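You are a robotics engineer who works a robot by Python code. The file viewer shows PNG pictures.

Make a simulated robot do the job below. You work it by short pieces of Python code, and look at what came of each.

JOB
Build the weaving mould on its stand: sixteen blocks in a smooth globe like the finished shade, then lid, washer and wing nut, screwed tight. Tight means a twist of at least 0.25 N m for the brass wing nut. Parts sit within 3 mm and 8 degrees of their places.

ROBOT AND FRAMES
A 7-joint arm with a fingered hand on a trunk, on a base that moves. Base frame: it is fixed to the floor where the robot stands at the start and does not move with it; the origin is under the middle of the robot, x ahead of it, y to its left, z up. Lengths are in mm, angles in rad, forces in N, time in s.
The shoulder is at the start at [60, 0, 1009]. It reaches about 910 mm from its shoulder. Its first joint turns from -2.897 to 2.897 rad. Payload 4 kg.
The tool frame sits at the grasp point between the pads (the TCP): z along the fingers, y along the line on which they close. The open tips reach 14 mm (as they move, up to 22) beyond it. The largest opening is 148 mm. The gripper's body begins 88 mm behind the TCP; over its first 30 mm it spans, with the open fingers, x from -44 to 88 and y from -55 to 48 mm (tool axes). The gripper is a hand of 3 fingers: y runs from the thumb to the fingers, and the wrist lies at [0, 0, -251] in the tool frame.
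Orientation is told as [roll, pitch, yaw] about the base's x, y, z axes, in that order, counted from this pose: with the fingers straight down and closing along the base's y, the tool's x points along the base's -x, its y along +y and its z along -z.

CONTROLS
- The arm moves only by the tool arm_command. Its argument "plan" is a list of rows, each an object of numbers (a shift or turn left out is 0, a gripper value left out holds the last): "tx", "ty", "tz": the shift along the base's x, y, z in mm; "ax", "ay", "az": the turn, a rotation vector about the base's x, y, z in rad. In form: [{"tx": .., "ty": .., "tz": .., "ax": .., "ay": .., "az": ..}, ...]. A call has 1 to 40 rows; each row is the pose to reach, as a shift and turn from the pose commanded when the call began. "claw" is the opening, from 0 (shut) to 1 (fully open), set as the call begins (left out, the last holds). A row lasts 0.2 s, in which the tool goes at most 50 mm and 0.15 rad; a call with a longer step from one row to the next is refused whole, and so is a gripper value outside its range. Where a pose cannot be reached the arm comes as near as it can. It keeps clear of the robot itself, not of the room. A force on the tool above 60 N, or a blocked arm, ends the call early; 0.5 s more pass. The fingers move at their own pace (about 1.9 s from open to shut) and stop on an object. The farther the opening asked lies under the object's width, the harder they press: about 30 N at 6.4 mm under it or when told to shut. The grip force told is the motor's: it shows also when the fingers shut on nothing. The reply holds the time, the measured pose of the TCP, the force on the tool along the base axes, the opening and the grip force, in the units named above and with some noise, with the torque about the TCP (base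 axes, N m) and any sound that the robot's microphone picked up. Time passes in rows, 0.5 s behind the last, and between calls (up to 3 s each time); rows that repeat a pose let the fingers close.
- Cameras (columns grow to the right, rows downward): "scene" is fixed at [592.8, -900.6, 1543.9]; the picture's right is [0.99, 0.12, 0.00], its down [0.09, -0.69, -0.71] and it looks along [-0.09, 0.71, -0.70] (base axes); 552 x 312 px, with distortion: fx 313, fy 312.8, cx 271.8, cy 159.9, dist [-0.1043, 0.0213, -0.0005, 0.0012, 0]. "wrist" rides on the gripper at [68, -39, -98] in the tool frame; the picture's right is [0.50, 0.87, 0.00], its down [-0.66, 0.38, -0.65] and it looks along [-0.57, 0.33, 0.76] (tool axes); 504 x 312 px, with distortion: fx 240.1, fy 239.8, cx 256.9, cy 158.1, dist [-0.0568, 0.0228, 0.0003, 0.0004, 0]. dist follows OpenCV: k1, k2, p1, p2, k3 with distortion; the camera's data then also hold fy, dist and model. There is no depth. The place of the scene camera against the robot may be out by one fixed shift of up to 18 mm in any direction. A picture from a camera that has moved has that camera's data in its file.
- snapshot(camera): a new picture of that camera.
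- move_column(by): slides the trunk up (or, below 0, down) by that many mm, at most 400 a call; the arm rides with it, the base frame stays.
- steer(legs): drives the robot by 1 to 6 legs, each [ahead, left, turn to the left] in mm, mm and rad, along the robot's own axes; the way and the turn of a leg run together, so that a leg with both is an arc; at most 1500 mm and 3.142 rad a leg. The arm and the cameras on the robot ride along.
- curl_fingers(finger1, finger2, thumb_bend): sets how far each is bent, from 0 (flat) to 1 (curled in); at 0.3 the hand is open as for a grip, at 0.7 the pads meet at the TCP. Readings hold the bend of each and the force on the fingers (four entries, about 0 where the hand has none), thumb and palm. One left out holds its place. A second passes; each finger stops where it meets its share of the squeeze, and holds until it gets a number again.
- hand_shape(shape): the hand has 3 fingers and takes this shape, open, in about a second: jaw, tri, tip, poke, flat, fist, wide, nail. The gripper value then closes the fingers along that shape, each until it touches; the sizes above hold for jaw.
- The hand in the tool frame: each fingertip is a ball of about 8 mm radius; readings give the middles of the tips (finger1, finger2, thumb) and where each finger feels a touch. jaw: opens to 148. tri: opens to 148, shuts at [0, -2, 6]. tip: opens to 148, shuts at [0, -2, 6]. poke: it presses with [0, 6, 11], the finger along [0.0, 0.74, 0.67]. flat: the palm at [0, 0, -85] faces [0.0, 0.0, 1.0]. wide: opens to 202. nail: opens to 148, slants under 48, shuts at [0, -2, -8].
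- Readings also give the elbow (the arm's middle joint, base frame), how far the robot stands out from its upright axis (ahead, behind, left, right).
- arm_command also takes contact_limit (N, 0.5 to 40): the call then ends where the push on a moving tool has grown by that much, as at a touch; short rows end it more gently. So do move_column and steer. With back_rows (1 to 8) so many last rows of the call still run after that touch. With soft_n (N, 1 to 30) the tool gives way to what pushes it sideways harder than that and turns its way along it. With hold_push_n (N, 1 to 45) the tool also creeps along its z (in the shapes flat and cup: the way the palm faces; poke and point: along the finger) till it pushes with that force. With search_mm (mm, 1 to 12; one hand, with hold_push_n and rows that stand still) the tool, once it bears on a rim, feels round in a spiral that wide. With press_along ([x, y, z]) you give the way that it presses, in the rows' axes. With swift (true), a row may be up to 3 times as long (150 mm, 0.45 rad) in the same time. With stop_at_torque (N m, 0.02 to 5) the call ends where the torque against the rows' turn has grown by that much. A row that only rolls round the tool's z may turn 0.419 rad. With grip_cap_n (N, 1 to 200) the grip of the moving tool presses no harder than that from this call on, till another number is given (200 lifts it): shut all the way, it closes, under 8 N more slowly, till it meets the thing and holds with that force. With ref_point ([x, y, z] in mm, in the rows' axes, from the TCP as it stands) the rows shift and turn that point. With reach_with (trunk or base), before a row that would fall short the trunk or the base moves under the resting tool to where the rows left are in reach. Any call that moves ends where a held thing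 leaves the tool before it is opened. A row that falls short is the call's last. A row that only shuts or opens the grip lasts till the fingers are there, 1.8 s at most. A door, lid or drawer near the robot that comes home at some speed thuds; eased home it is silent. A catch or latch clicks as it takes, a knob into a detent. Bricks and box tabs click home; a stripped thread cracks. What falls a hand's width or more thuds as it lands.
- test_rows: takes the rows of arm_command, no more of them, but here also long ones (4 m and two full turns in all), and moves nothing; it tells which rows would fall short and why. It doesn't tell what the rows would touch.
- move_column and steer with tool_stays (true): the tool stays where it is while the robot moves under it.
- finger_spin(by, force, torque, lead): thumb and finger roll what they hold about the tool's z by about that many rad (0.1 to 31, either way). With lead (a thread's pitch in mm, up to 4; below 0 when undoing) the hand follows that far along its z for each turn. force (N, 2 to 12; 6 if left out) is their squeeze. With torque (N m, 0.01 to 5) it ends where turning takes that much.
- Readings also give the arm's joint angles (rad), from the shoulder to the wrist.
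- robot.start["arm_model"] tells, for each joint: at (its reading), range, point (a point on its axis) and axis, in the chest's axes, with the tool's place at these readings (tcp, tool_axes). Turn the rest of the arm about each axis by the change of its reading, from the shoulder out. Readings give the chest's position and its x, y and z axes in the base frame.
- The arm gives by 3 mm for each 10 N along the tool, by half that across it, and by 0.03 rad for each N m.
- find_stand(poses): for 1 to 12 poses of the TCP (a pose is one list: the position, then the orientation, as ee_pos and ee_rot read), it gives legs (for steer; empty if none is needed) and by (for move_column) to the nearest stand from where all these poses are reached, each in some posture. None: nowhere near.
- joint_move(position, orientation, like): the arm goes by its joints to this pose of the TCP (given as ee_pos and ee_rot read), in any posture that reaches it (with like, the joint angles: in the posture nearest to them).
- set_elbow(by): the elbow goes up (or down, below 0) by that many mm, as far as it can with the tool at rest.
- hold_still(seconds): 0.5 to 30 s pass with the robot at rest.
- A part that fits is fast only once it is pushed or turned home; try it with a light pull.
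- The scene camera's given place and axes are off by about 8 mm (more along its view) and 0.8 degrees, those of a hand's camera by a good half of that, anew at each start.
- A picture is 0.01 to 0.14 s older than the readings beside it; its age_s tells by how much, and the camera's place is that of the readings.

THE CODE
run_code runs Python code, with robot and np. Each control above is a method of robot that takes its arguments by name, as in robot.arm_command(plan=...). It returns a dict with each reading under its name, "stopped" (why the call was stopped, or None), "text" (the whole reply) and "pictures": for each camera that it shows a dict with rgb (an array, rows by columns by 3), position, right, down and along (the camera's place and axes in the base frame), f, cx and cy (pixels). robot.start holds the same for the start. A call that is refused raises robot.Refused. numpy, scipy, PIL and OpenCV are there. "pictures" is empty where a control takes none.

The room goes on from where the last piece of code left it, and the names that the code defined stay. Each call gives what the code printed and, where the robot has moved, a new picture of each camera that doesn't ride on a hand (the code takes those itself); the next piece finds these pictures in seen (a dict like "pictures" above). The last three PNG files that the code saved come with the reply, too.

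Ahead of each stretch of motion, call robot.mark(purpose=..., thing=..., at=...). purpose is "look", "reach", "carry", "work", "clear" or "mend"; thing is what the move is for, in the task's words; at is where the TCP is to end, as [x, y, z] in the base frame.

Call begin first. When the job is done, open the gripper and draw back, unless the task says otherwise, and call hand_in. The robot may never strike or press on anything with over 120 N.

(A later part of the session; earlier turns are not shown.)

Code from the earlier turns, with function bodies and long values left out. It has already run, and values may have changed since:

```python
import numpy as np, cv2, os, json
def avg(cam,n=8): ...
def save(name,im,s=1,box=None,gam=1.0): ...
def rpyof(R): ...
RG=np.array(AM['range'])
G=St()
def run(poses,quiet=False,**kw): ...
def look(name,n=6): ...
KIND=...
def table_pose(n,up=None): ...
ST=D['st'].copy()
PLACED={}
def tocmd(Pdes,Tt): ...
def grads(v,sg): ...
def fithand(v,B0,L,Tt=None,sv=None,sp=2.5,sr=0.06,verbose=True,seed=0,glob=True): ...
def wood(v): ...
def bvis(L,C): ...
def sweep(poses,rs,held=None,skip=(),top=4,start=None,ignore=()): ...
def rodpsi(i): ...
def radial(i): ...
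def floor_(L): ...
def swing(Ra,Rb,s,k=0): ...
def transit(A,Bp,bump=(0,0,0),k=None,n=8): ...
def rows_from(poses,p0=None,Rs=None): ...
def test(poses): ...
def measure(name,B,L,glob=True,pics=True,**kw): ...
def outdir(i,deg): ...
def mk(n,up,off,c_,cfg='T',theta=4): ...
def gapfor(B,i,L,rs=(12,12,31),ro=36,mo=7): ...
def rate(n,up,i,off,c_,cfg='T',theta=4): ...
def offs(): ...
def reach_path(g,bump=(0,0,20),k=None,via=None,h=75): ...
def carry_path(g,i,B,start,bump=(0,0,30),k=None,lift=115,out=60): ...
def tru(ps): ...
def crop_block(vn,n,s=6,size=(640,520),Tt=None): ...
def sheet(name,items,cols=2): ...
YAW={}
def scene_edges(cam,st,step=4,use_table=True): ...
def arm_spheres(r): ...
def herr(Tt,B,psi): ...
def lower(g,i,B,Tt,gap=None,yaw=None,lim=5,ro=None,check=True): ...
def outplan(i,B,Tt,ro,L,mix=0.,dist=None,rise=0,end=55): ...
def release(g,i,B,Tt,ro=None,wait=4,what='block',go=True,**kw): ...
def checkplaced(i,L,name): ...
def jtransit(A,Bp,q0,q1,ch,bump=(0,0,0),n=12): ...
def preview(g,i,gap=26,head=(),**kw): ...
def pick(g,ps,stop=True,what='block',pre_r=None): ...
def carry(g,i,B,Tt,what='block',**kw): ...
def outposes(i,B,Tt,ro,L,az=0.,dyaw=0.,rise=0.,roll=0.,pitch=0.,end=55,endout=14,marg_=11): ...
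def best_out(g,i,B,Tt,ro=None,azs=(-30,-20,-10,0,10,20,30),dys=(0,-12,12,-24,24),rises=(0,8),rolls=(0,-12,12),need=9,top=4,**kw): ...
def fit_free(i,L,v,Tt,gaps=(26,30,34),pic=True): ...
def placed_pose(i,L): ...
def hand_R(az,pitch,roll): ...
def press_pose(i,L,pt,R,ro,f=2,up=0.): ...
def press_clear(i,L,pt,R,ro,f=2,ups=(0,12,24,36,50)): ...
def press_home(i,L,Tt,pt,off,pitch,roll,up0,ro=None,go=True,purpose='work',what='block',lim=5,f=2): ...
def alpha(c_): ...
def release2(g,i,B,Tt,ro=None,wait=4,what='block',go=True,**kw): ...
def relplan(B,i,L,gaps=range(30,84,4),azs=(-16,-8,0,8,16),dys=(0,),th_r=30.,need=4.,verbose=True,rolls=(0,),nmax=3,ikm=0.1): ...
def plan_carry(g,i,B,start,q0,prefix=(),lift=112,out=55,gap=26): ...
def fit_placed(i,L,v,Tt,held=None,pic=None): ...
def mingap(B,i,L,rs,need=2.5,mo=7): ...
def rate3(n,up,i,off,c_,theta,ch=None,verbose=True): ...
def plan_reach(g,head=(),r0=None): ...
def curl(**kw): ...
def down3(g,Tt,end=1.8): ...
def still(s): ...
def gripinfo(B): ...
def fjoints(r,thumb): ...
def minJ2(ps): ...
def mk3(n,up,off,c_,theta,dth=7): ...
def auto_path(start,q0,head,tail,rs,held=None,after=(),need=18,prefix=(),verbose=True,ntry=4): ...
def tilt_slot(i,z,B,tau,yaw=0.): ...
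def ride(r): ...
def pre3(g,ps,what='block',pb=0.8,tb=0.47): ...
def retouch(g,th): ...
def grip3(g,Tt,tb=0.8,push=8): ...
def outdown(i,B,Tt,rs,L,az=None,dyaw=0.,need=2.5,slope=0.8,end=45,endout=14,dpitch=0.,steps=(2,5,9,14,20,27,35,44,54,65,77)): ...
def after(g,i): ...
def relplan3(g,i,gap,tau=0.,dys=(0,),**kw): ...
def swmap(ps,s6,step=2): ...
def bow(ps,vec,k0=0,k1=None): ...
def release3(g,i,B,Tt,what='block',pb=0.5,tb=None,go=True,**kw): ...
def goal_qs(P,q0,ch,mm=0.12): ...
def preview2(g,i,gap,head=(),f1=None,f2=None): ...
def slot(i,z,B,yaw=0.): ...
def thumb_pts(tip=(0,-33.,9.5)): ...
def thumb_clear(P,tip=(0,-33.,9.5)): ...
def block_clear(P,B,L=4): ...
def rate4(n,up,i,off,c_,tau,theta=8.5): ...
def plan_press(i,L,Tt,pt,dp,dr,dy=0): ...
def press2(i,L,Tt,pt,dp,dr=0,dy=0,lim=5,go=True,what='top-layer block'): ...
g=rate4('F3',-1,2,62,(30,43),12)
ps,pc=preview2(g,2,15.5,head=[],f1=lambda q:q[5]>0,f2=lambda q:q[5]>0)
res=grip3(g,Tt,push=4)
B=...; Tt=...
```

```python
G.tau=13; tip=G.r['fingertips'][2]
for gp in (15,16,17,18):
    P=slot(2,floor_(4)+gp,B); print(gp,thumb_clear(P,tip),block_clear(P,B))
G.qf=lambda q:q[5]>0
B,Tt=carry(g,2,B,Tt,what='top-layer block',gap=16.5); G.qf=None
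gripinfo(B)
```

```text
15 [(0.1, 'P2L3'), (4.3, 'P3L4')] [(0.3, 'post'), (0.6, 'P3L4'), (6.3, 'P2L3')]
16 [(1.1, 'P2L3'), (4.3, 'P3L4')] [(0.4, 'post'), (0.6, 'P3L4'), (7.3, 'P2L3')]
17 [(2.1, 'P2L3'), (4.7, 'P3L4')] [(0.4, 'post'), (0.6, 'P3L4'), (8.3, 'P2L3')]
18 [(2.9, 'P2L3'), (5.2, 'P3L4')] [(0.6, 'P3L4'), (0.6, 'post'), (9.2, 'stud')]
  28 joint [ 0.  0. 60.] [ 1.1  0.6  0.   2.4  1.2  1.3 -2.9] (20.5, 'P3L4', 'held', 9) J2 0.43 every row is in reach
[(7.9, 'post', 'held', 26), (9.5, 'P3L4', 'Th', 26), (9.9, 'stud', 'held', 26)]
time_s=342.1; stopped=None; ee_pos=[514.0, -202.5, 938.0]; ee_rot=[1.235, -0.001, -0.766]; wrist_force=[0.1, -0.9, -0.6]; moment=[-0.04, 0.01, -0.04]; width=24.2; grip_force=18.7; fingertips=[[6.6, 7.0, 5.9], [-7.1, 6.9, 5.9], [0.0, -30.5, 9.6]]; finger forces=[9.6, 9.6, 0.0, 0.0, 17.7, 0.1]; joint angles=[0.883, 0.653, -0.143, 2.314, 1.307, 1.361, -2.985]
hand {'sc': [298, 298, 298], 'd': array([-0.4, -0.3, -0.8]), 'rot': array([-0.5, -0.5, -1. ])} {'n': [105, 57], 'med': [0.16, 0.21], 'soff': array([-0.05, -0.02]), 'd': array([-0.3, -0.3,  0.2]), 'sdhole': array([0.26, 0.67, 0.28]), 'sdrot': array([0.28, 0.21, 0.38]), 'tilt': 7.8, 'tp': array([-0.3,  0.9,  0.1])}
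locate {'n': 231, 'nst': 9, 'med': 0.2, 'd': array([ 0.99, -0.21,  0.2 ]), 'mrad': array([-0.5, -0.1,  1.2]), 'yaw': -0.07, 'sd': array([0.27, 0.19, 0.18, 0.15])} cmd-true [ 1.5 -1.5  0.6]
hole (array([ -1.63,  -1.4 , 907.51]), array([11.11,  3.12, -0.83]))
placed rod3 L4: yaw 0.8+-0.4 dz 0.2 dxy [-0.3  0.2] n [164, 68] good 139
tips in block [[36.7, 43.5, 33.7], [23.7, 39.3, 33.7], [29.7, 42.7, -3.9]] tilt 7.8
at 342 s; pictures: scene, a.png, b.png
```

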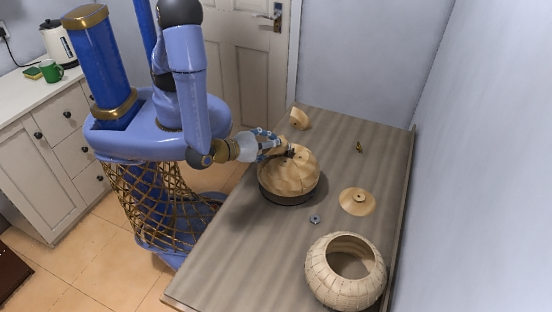

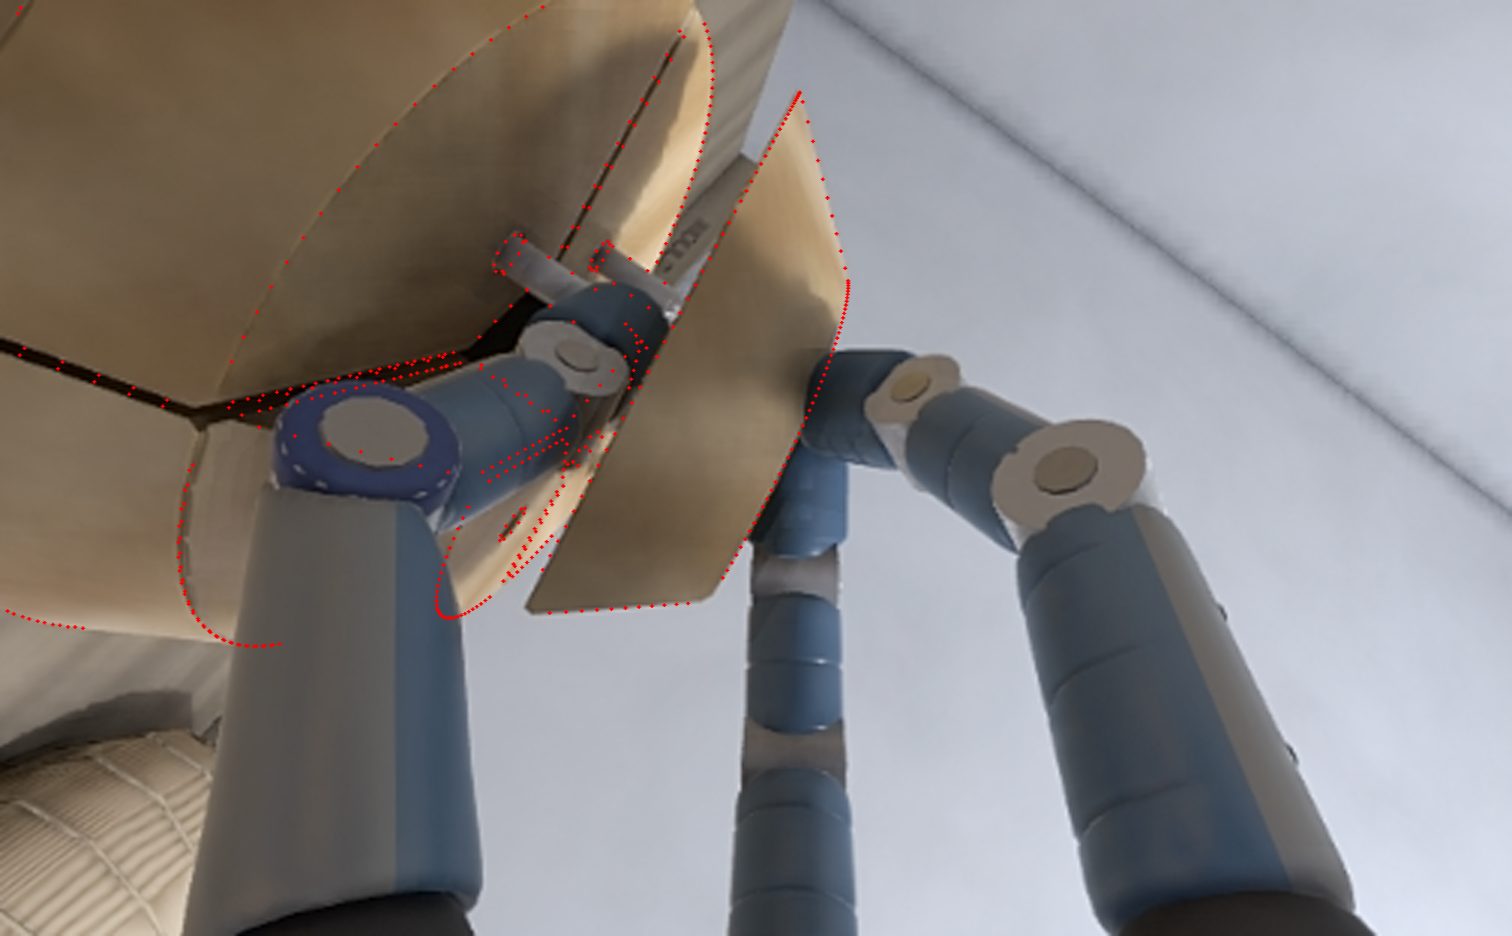

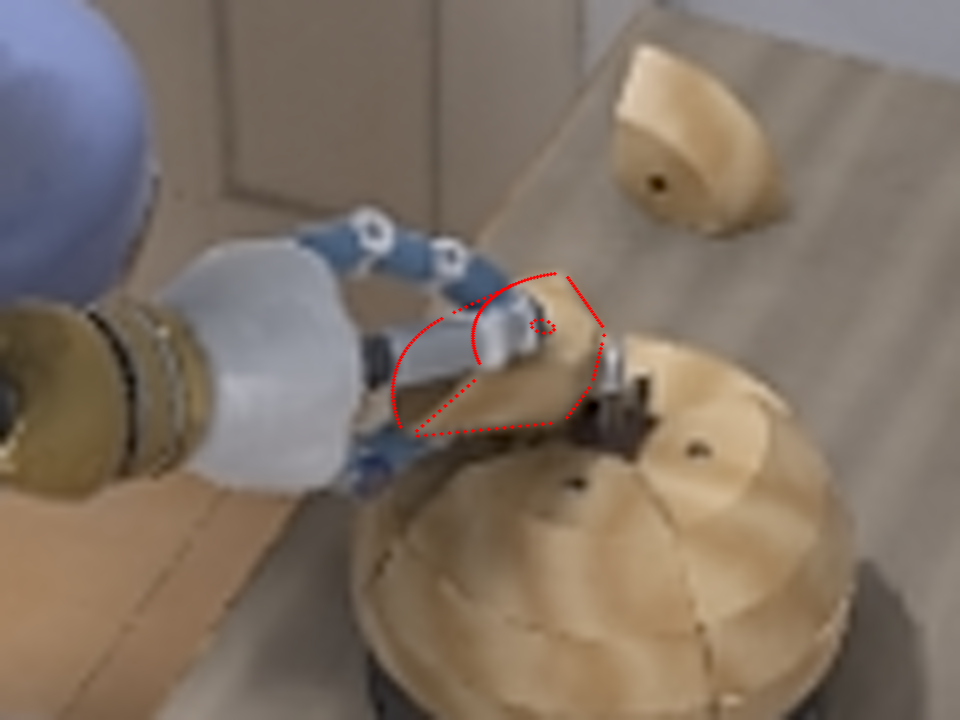

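```python
print([l for l in G.r['text'].split('\n') if 'allow' in l], RG[6])
tip=G.r['fingertips'][2]
for tau in (11,12,13):
  G.tau=tau
  for gp in (15,16,17):
    P=slot(2,floor_(4)+gp,B,0.005); print(tau,gp,thumb_clear(P,tip),block_clear(P,B), test([tocmd(slot(2,ST[4]+7,B,0.005),Tt),tocmd(P,Tt)])[:100] if gp==16 else '')
print({k:round(np.degrees(v),1) for k,v in YAW.items() if k[1]==4})
```

```text
["joints allow a turn about the tool's z of: [5.934, 0.0]"] [-3.  3.]
11 15 [(-0.4, 'P2L3'), (4.6, 'P3L4')] [(0.3, 'post'), (0.6, 'P3L4'), (7.4, 'P2L3')] 
11 16 [(0.6, 'P2L3'), (4.6, 'P3L4')] [(0.5, 'post'), (0.6, 'P3L4'), (8.4, 'P2L3')] every row is in reach
11 17 [(1.6, 'P2L3'), (5.1, 'P3L4')] [(0.5, 'post'), (0.6, 'P3L4'), (9.4, 'P2L3')] 
12 15 [(0.6, 'P2L3'), (4.8, 'P3L4')] [(0.3, 'post'), (0.6, 'P3L4'), (6.8, 'P2L3')] 
12 16 [(1.6, 'P2L3'), (5.4, 'P3L4')] [(0.4, 'post'), (0.6, 'P3L4'), (7.8, 'P2L3')] every row is in reach
12 17 [(2.2, 'P2L3'), (5.5, 'P3L4')] [(0.4, 'post'), (0.6, 'P3L4'), (8.8, 'P2L3')] 
13 15 [(1.7, 'P2L3'), (5.5, 'P3L4')] [(0.2, 'post'), (0.6, 'P3L4'), (6.1, 'P2L3')] 
13 16 [(2.4, 'P2L3'), (5.5, 'P3L4')] [(0.4, 'post'), (0.6, 'P3L4'), (7.1, 'P2L3')] every row is in reach
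13 17 [(3.3, 'P2L3'), (5.5, 'P3L4')] [(0.4, 'post'), (0.6, 'P3L4'), (8.1, 'P2L3')] 
{(3, 4): np.float64(0.8), (0, 4): np.float64(-0.9)}
at 342 s; pictures: scene
```

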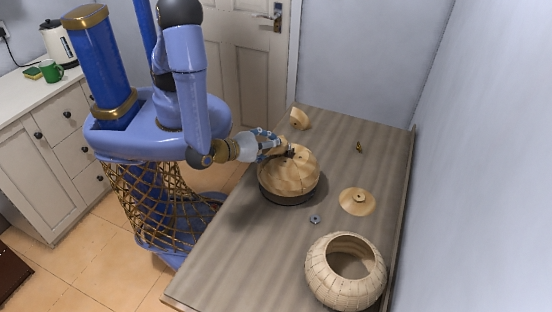

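```python
G.tau=12
B,Tt=lower(g,2,B,Tt,gap=16.2,check=True,lim=4,yaw=0.005)
print(G.r['touch'],G.r['fingertips'])
def release4(g,i,B,Tt,what='top-layer block',pb=0.58,go=True,**kw):
    L=g['L']; rt=-G.r['fingertips'][2][1]; rp=float(np.interp(pb,[0.5,0.57,0.61,0.7],[45,33.5,24,8])); rs=[rp,rp,rt]
    o,dist,zs,az=outdown(i,B,Tt,rs,L,**kw); ps=[tocmd(P,Tt) for P in o]; cl=sweep(o,rs,top=3,start=Tt); t=test(ps); PLACED[(i,L)]=g['n']; c2=sweep(o[-3:],rs,top=1); del PLACED[(i,L)]
    print(dist,zs,round(az),cl,c2,t[:120]); G.outps=ps
    if not go or 'every row' not in t or cl[0][0]<0.3: print('NOT MOVED'); return None
    robot.mark(purpose='clear',thing=what,at=ps[-1][0].tolist())
    curl(finger1=pb,finger2=pb); G.v0=look('o'+g['n'],2); G.v0['sv']=avg('scene',2)
    if G.r['finger forces'][4]>4: print('THUMB LOADED, not withdrawn'); save('a.png',G.v0['rgb'],2); return None
    r=run(ps); print([l for l in r['text'].split('\n') if ':' not in l or 'sound' in l]); Tt=after(g,i); save('c.png',G.v0['rgb'],2); return Tt
for dy in (0,8,16):
    release4(g,2,B,Tt,go=False,dyaw=dy,slope=0.8,need=1.8,end=38)
```

```text
gap 16.2 ('P2L3', 'Th') yaw 0.3 every row is in reach
time_s=343.5; stopped=None; ee_pos=[513.0, -203.7, 919.6]; ee_rot=[1.223, -0.014, -0.748]; wrist_force=[-0.3, -0.5, 0.3]; moment=[0.01, 0.01, 0.02]; width=24.2; grip_force=18.5; fingertips=[[6.6, 7.0, 5.9], [-7.1, 6.9, 5.9], [0.0, -30.5, 9.6]]; finger forces=[9.9, 9.5, 0.0, 0.0, 17.5, 0.0]; joint angles=[1.011, 0.707, -0.002, 2.295, 1.269, 1.262, -3.016]
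hand {'sc': None, 'd': array([ 0.5,  0.1, -0.2]), 'rot': array([0.3, 0.6, 1. ])} {'n': [109, 32], 'med': [0.09, 0.1], 'soff': array([0.01, 0.03]), 'd': array([ 0. ,  0.1, -0. ]), 'sdhole': array([0.29, 0.69, 0.27]), 'sdrot': array([0.27, 0.2 , 0.37]), 'tilt': 7.2, 'tp': array([0.5, 0.6, 0.7])}
locate {'n': 131, 'nst': 2, 'med': 0.17, 'd': array([ 0.42, -0.16,  0.33]), 'mrad': array([ 0. , -0.1, -0.1]), 'yaw': 0.0, 'sd': array([0.27, 0.26, 0.17, 0.16])} cmd-true [ 0.4 -1.6 -0.6]
hole (array([ -0.29,  -0.04, 888.96]), array([11.85,  4.59,  1.04])) gap 17.0
[[6.8, 2.2, 8.4], [-6.5, 2.2, 7.3], [-0.4, -26.6, 8.4]] [[6.6, 7.0, 5.9], [-7.1, 6.9, 5.9], [0.0, -30.5, 9.6]]
47.0 [-1.  -1.  -2.  -3.  -5.5 -6.5 -7.  -7. ] 34 [(1.6, 'P2L3', 'Th', 5), (5.2, 'P3L4', 'Th', 0), (6.1, 'P3L3', 'Th', 0)] [(16.1, 'disc', 'cam', 0)] every row is in reach
NOT MOVED
47.0 [-1.  -1.  -2.  -3.  -4.5 -6.  -7.  -7. ] 34 [(1.7, 'P2L3', 'Th', 3), (5.1, 'P3L4', 'Th', 0), (5.9, 'P3L3', 'Th', 0)] [(18.2, 'P2L3', 'Th', 0)] every row is in reach
NOT MOVED
47.0 [-1.  -1.  -2.  -3.  -4.5 -6.  -7.  -7. ] 34 [(1.7, 'P2L3', 'Th', 4), (4.6, 'P3L4', 'Th', 1), (5.6, 'P3L3', 'Th', 0)] [(18.1, 'P2L3', 'Th', 0)] every row is in reach
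NOT MOVED
at 344 s; pictures: scene, a.png, b.png
```

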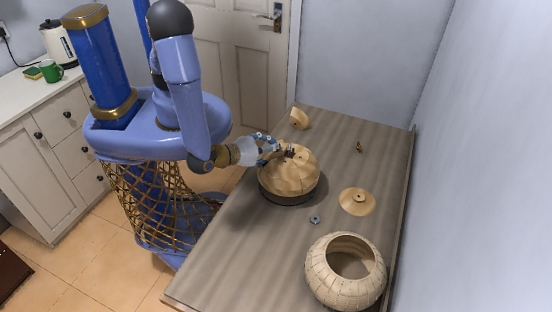

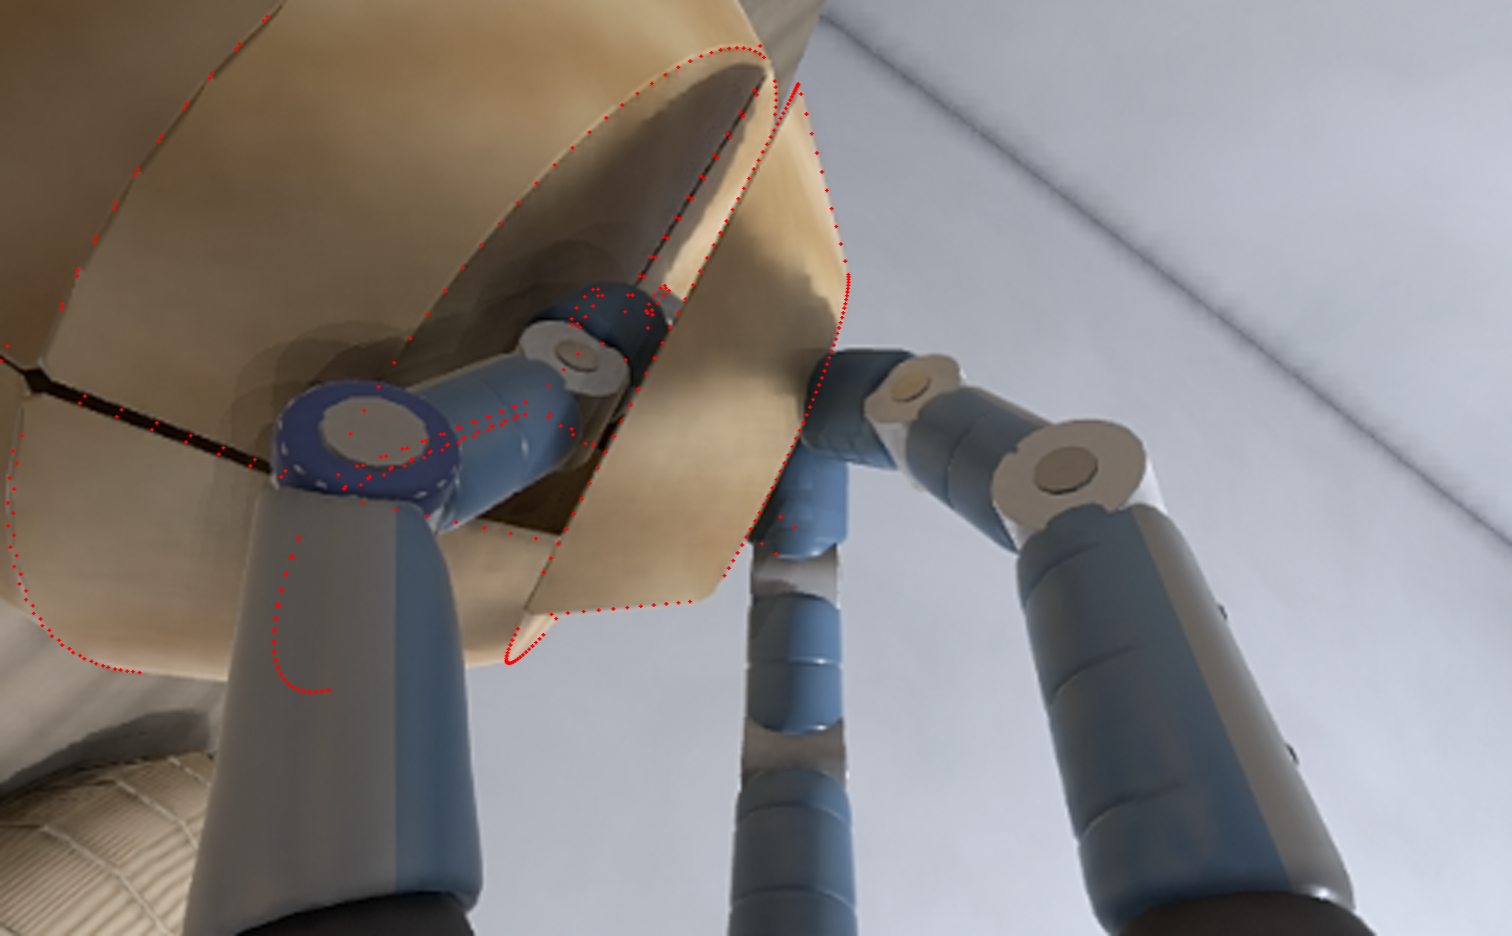

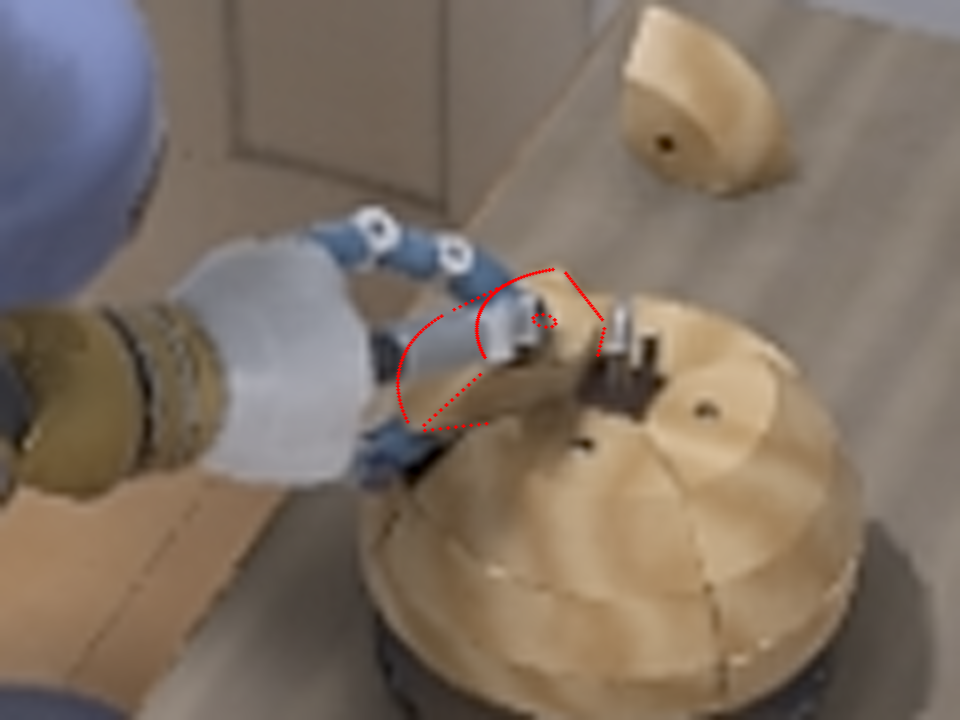

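```python
Tt2=release4(g,2,B,Tt,dyaw=10,slope=0.8,need=1.8,end=38)
if Tt2 is not None: Tt=Tt2
print(G.r['joint angles'])
```

```text
47.0 [-1.  -1.  -2.  -3.  -4.5 -6.  -7.  -7. ] 34 [(1.7, 'P2L3', 'Th', 3), (5.0, 'P3L4', 'Th', 0), (5.8, 'P3L3', 'Th', 0)] [(18.1, 'P2L3', 'Th', 0)] every row is in reach
time_s=344.8; stopped=None; ee_pos=[513.0, -204.0, 919.2]; ee_rot=[1.222, -0.013, -0.751]; wrist_force=[-0.2, -0.7, -0.2]; moment=[0.01, 0.0, 0.0]; width=39.6; grip_force=0.2; fingertips=[[23.4, 17.5, 6.9], [-24.8, 16.7, 6.2], [-0.7, -31.6, 8.5]]; finger forces=[0.0, 0.0, 0.0, 0.0, 0.5, 0.0]; joint angles=[1.011, 0.707, -0.003, 2.295, 1.269, 1.262, -3.016]
bend [0.58, 0.58, 0.6] touch [None, None, [0.3, -24.9, 8.5]]
time_s=347.4; stopped=None; ee_pos=[453.6, -221.6, 959.2]; ee_rot=[1.222, -0.011, -0.577]; wrist_force=[0.2, -0.1, -0.5]; moment=[0.03, 0.0, 0.03]; width=40.4; grip_force=0.0; fingertips=[[26.5, 15.7, 6.6], [-26.9, 16.7, 5.3], [0.6, -30.7, 9.5]]; finger forces=[0.0, 0.0, 0.1, 0.1, 0.1, 0.0]; joint angles=[1.07, 0.607, -0.086, 2.234, 0.963, 1.429, -2.922]
[]
rod2 L4: yaw 0.3 gap -0.8+-0.2 dxy [-0.2 -0.5] droop -1.5 side -0.1 n [122, 79] good 122
placed rod2 L4: yaw 0.8+-0.3 dz -0.4 dxy [ 0.  -0.1] n [128, 84] good 98
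[1.07, 0.607, -0.086, 2.234, 0.963, 1.429, -2.922]
at 347 s; pictures: scene, a.png, b.png, c.png
```

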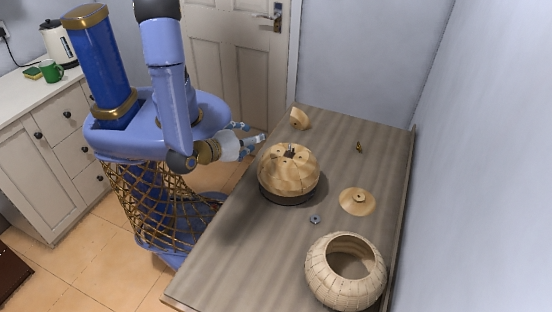

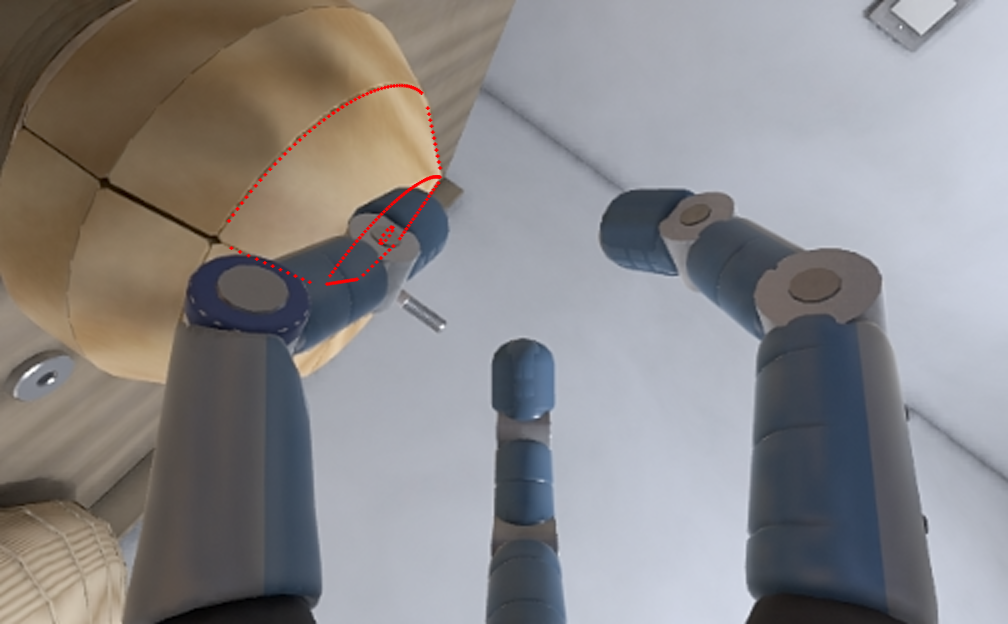

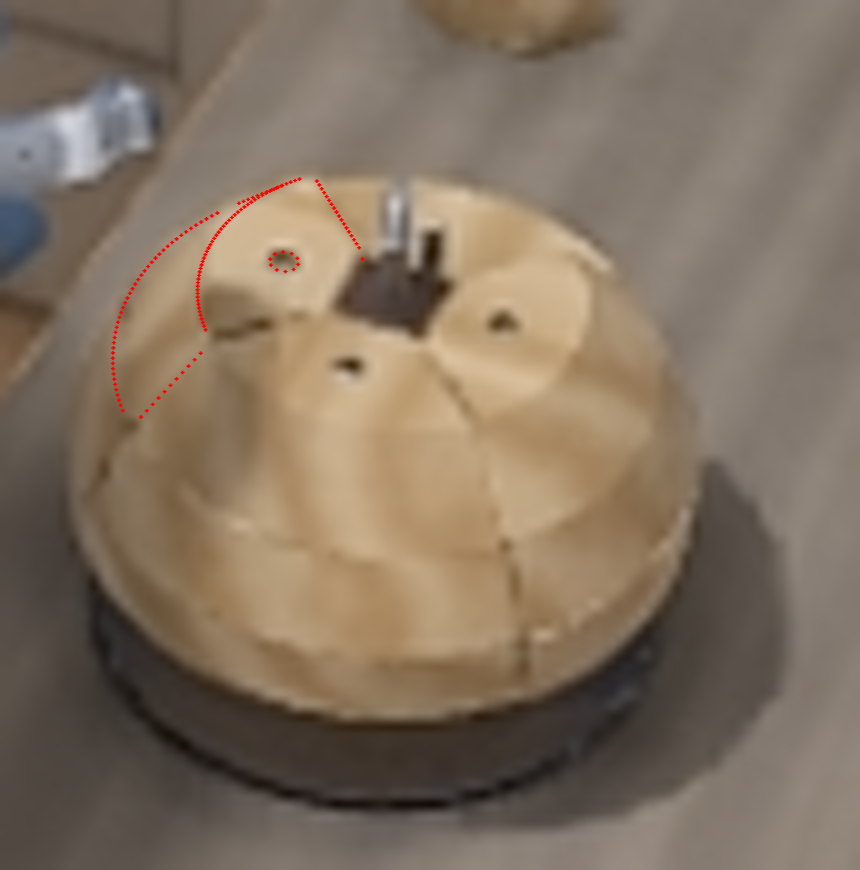

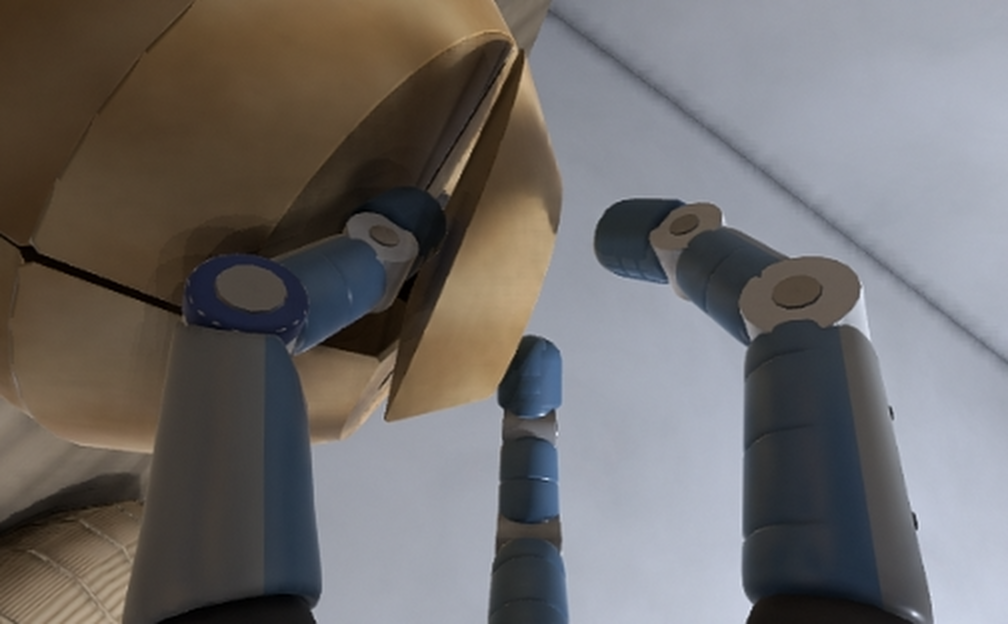

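```python
print(KIND['N6'], table_pose('N6')[0].round())
for off,c_,tau in ((25,(36,43),8),(25,(36,43),10),(20,(37,42),9),(30,(36,42),9),(35,(35,42),9),(15,(38,41),9)):
    g=rate4('N6',-1,1,off,c_,tau)
```

```text
(4, -1) [553. 128. 762.]
N6 rod1 off25 tau8 (36, 43) m [ 5.6 10.8] hole 15.1 pick (26.1, 'table', 'F1') gap 16.5 eng 8.7 [(1.8, 'P1L3'), (9.9, 'rod')] [(0.1, 'post'), (0.2, 'P0L4'), (0.7, 'P2L4')] [(27.7, 'P2L4', 'F2'), (34.5, 'post', 'F2')] IK [0.84, 0.55, 0.67]
N6 rod1 off25 tau10 (36, 43) m [ 5.6 10.8] hole 15.1 pick (26.1, 'table', 'F1') gap 14.5 eng 10.7 [(1.7, 'P1L3'), (10.0, 'rod')] [(-0.1, 'P0L4'), (-0.1, 'post'), (0.7, 'P2L4')] [(26.2, 'P2L4', 'F2'), (32.8, 'post', 'F2')] IK [0.84, 0.54, 0.66]
N6 rod1 off20 tau9 (37, 42) m [ 6.3 10.6] hole 15.0 pick (23.1, 'table', 'F1') gap 15.5 eng 9.7 [(1.7, 'P1L3'), (9.7, 'rod')] [(0.1, 'P0L4'), (0.1, 'post'), (0.7, 'P2L4')] [(27.5, 'P2L4', 'F2'), (33.5, 'P0L4', 'F1')] IK [0.92, 0.63, 0.75]
N6 rod1 off30 tau9 (36, 42) m [ 5.5 12.1] hole 13.4 pick (27.2, 'table', 'F1') gap 16.0 eng 9.2 [(1.5, 'P1L3'), (9.1, 'rod')] [(-0.0, 'P0L4'), (0.0, 'post'), (0.7, 'P2L4')] [(27.2, 'P2L4', 'F2'), (33.0, 'post', 'F2')] IK [0.76, 0.47, 0.59]
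N6 rod1 off35 tau9 (35, 42) m [ 5.4 13. ] hole 12.6 pick (29.3, 'table', 'F1') gap 16.5 eng 8.7 [(1.9, 'P1L3'), (8.6, 'rod')] [(-0.1, 'P0L4'), (0.2, 'post'), (0.7, 'P2L4')] [(27.0, 'P2L4', 'F2'), (31.6, 'stud', 'F2')] IK [0.68, 0.4, 0.51]
N6 rod1 off15 tau9 (38, 41) m [ 6.9 10.3] hole 15.0 pick (20.1, 'table', 'F1') gap 15.5 eng 9.7 [(1.7, 'P1L3'), (9.5, 'rod')] [(0.2, 'post'), (0.3, 'P0L4'), (0.7, 'P2L4')] [(28.3, 'P2L4', 'F2'), (32.3, 'P0L4', 'F1')] IK [0.98, 0.71, 0.83]
at 347 s; pictures: none, as the robot has not moved
```

```python
g=rate4('N6',-1,1,20,(37,42),8); g['lift']=120; g['pre']=56; g['outk']=0.7; g['outa']=0
relplan3(g,1,16.5,tau=8,dys=(0,10,-10),need=1.5)
print(np.round(rpyof(g['pk'][1]),2),g['pk'][0].round())
ps,pc=preview2(g,1,16.5,head=[],f1=None,f2=None)
print(None if ps is None else len(ps),None if pc is None else len(pc))
ps_b,pc_b=preview2(g,1,16.5,head=[],f1=lambda q:q[5]>0,f2=lambda q:q[5]>0)
print(None if ps_b is None else len(ps_b),None if pc_b is None else len(pc_b))
print(sweep([Tt],[10,10,52],top=3))
```

```text
N6 rod1 off20 tau8 (37, 42) m [ 6.3 10.6] hole 15.0 pick (23.1, 'table', 'F1') gap 16.5 eng 8.7 [(1.8, 'P1L3'), (9.6, 'rod')] [(0.2, 'post'), (0.3, 'P0L4'), (0.7, 'P2L4')] [(28.3, 'P2L4', 'F2'), (34.3, 'P0L4', 'F1')] IK [0.92, 0.63, 0.75]
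  dy 0 39.0 [-1.5 -3.5 -6.5 -8.5 -8.5 -8.5 -8.5 -8.5] 10 [(2.4, 'P1L3', 'Th', 3), (11.9, 'rod', 'Th', 0), (25.2, 'P2L4', 'F2', 3)] [0.59, 0.67, 0.68]
  dy 10 39.0 [-1.5 -3.5 -6.5 -8.5 -8.5 -8.5 -8.5 -8.5] 10 [(2.2, 'P1L3', 'Th', 3), (11.9, 'rod', 'Th', 0), (25.3, 'P2L4', 'F2', 3)] [0.59, 0.53, 0.54]
  dy -10 39.0 [-1.5 -3.5 -6.5 -8.5 -8.5 -8.5 -8.5 -8.5] 10 [(2.4, 'P1L3', 'Th', 3), (11.9, 'rod', 'Th', 0), (25.2, 'P2L4', 'F2', 3)] [0.59, 0.81, 0.82]
[-0.21 -0.44  2.86] [581.  88. 806.]
  32 lead [ 0.  0. 30.] [-0.7  0.9 -0.7  1.6  0.9  1.4  1.6] (22.8, 'stud', 'F2', 2) J2 0.49 every row is in reach
  20 lead [0. 0. 0.] [-1.   0.9 -0.7  1.8 -0.7  1.2  2.4] (36.3, 'rod', 'held', 10) J2 0.68 every row is in reach
32 20
  32 lead [ 0.  0. 30.] [-0.7  0.9 -0.7  1.6  0.9  1.4  1.6] (22.8, 'stud', 'F2', 2) J2 0.49 every row is in reach
  20 lead [0. 0. 0.] [-1.   0.9 -0.7  1.8 -0.7  1.2  2.4] (36.3, 'rod', 'held', 10) J2 0.68 every row is in reach
32 20
[(39.8, 'P3L4', 'Th', 0), (41.4, 'P2L3', 'Th', 0), (44.6, 'P3L3', 'Th', 0)]
at 347 s; pictures: scene
```

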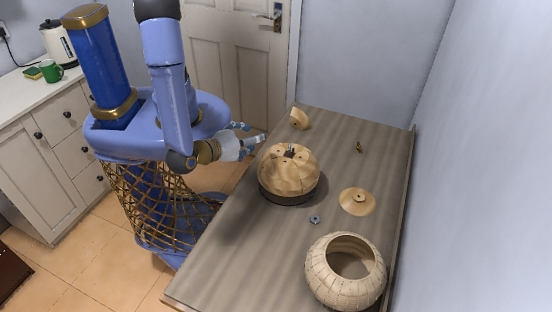

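```python
print([round(float(minJ2([P])),2) if 0 else P[0].round().tolist() for P in ps[::4]])
Tt=pre3(g,ps,'top-layer block',pb=0.7)
if Tt is not None: retouch(g,12)
```

```text
[[459.0, -216.0, 962.0], [485.0, -162.0, 967.0], [511.0, -110.0, 967.0], [534.0, -61.0, 959.0], [556.0, -17.0, 946.0], [576.0, 23.0, 930.0], [592.0, 56.0, 915.0], [602.0, 77.0, 904.0]]
time_s=348.6; stopped=None; ee_pos=[453.6, -221.4, 958.9]; ee_rot=[1.223, -0.012, -0.574]; wrist_force=[0.0, -0.2, 0.9]; moment=[-0.01, 0.0, 0.01]; width=40.6; grip_force=0.1; fingertips=[[7.4, 5.1, 7.2], [-7.7, 5.3, 6.4], [0.2, -50.2, 5.6]]; finger forces=[0.0, 0.0, 0.0, 0.1, 0.1, 0.0]; joint angles=[1.07, 0.611, -0.086, 2.232, 0.963, 1.431, -2.923]
bend [0.69, 0.69, 0.47] touch None
time_s=355.3; stopped=None; ee_pos=[592.4, 85.3, 859.4]; ee_rot=[-0.2, -0.44, 2.856]; wrist_force=[0.1, -0.8, 0.5]; moment=[0.01, -0.02, 0.01]; width=40.1; grip_force=0.1; fingertips=[[7.7, 4.9, 6.3], [-8.4, 3.9, 6.2], [0.2, -50.2, 5.6]]; finger forces=[0.0, 0.0, 0.1, 0.0, 0.0, 0.0]; joint angles=[-0.464, 0.838, -0.374, 1.595, 0.7, 1.194, 1.651]
bend [0.69, 0.69, 0.47]
pre {'n': 104, 'nst': 0, 'med': 0.11, 'd': array([ 0.47, -0.65, -0.29]), 'mrad': array([-0.7, -0.3,  1.2]), 'yaw': -0.01, 'sd': array([0.33, 0.17, 0.29, 0.17])} cmd-true [ 1.7 -2.6  1.5]
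rt 36.6 tips in block [[42.1, 34.7, 34.9], [27.6, 41.8, 33.9], [40.4, 48.8, -18.9]]
at 355 s; pictures: scene, a.png
```

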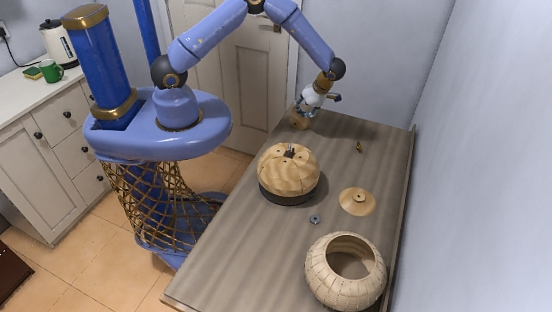

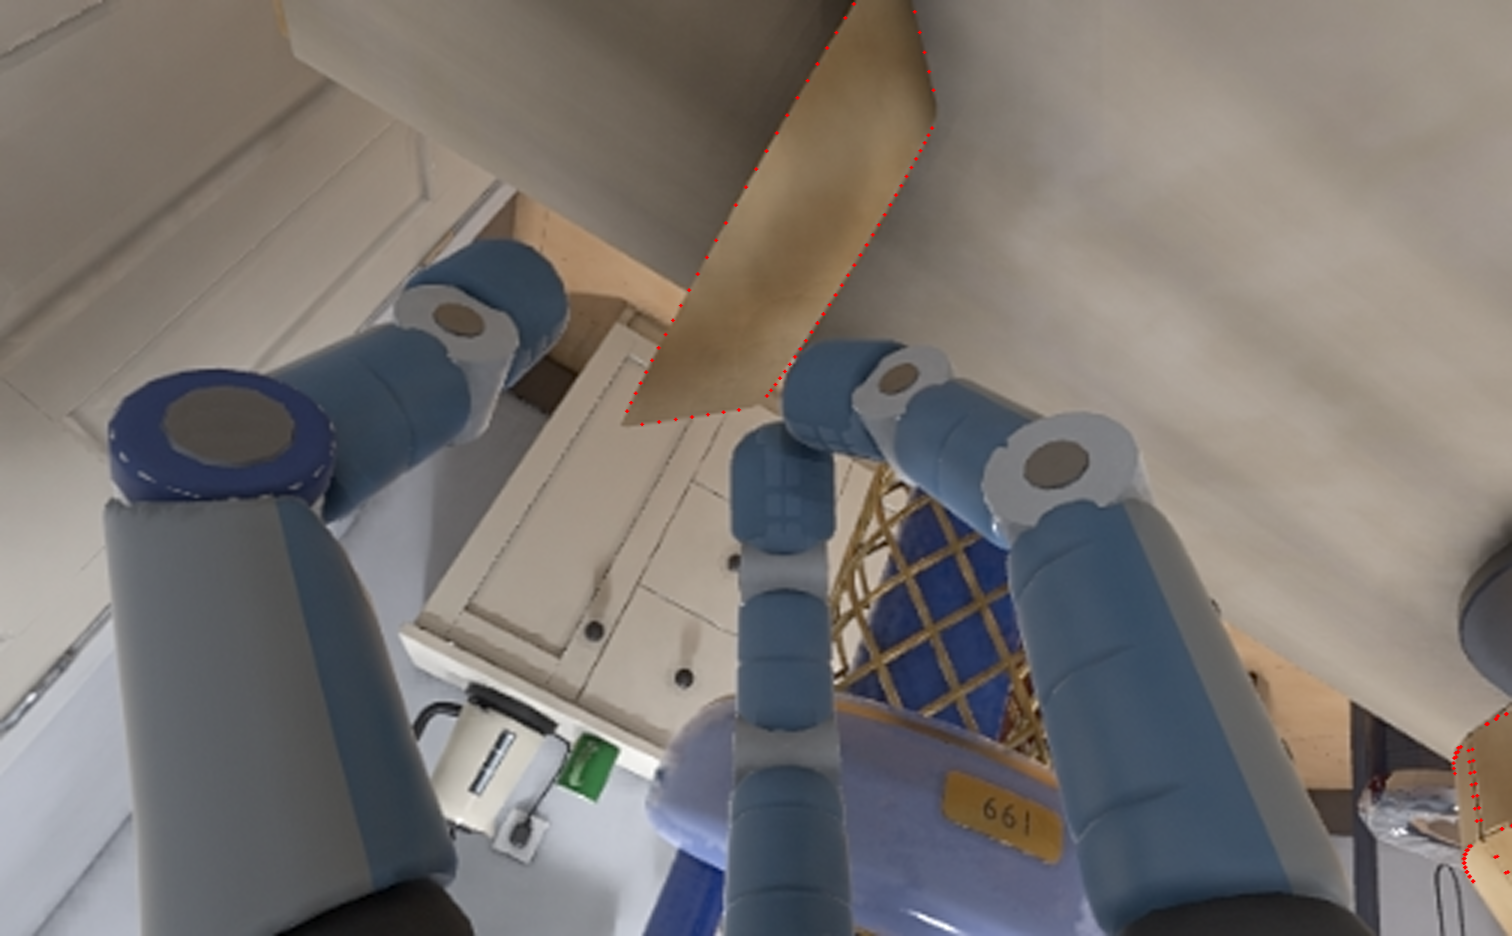

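```python
res=grip3(g,Tt,push=4)
if res is not None: B,Tt=res
print(G.r['joint angles'])
```

```text
time_s=357.0; stopped=None; ee_pos=[578.5, 85.8, 808.0]; ee_rot=[-0.212, -0.435, 2.862]; wrist_force=[0.4, 0.5, -0.1]; moment=[-0.01, 0.0, 0.02]; width=40.0; grip_force=0.0; fingertips=[[7.7, 4.9, 6.3], [-8.4, 3.9, 6.2], [0.2, -50.2, 5.6]]; finger forces=[0.1, 0.0, 0.0, 0.1, 0.1, 0.0]; joint angles=[-0.447, 0.911, -0.33, 1.651, 0.754, 1.072, 1.571]
bend [0.69, 0.69, 0.47] touch None
time_s=358.2; stopped=None; ee_pos=[580.8, 85.6, 809.2]; ee_rot=[-0.217, -0.434, 2.862]; wrist_force=[0.5, 0.8, 2.8]; moment=[-0.01, 0.0, 0.0]; width=24.5; grip_force=16.2; fingertips=[[6.8, 7.7, 7.3], [-7.9, 7.3, 7.5], [0.0, -30.9, 9.1]]; finger forces=[7.8, 8.0, 0.0, 0.1, 15.7, 0.0]; joint angles=[-0.447, 0.908, -0.33, 1.651, 0.756, 1.073, 1.571]
bend [0.69, 0.68, 0.6] touch [[7.0, 3.8, 10.0], [-7.9, 2.2, 10.6], [0.0, -26.3, 7.6]]
hand {'sc': [293, 277, 275], 'd': array([ 0.4, -1.9,  0.5]), 'rot': array([ 2.8, -2. , -0.2])} {'n': [118, 47], 'med': [0.1, 0.17], 'soff': array([0., 0.]), 'd': array([-0., -0.,  0.]), 'sdhole': array([0.32, 0.37, 0.16]), 'sdrot': array([0.15, 0.16, 0.72]), 'tilt': 8.6, 'tp': array([ 1.2, -0.3,  0.8])}
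locate {'n': 0, 'nst': 0, 'med': nan, 'd': array([0., 0., 0.]), 'mrad': array([0., 0., 0.]), 'yaw': 0.0, 'sd': array([1.  , 1.  , 1.  , 0.17])} cmd-true [ 2.2 -1.7 -1.3]
vs table [0.7 1.9 2.3] [ 3.1 -2.  -0.1]
tips in block [[40.9, 36.5, 33.9], [27.5, 42.6, 33.7], [36.0, 43.2, -4.4]] tilt 8.6
[-0.447, 0.908, -0.33, 1.651, 0.756, 1.073, 1.571]
at 358 s; pictures: scene, a.png, b.png
```

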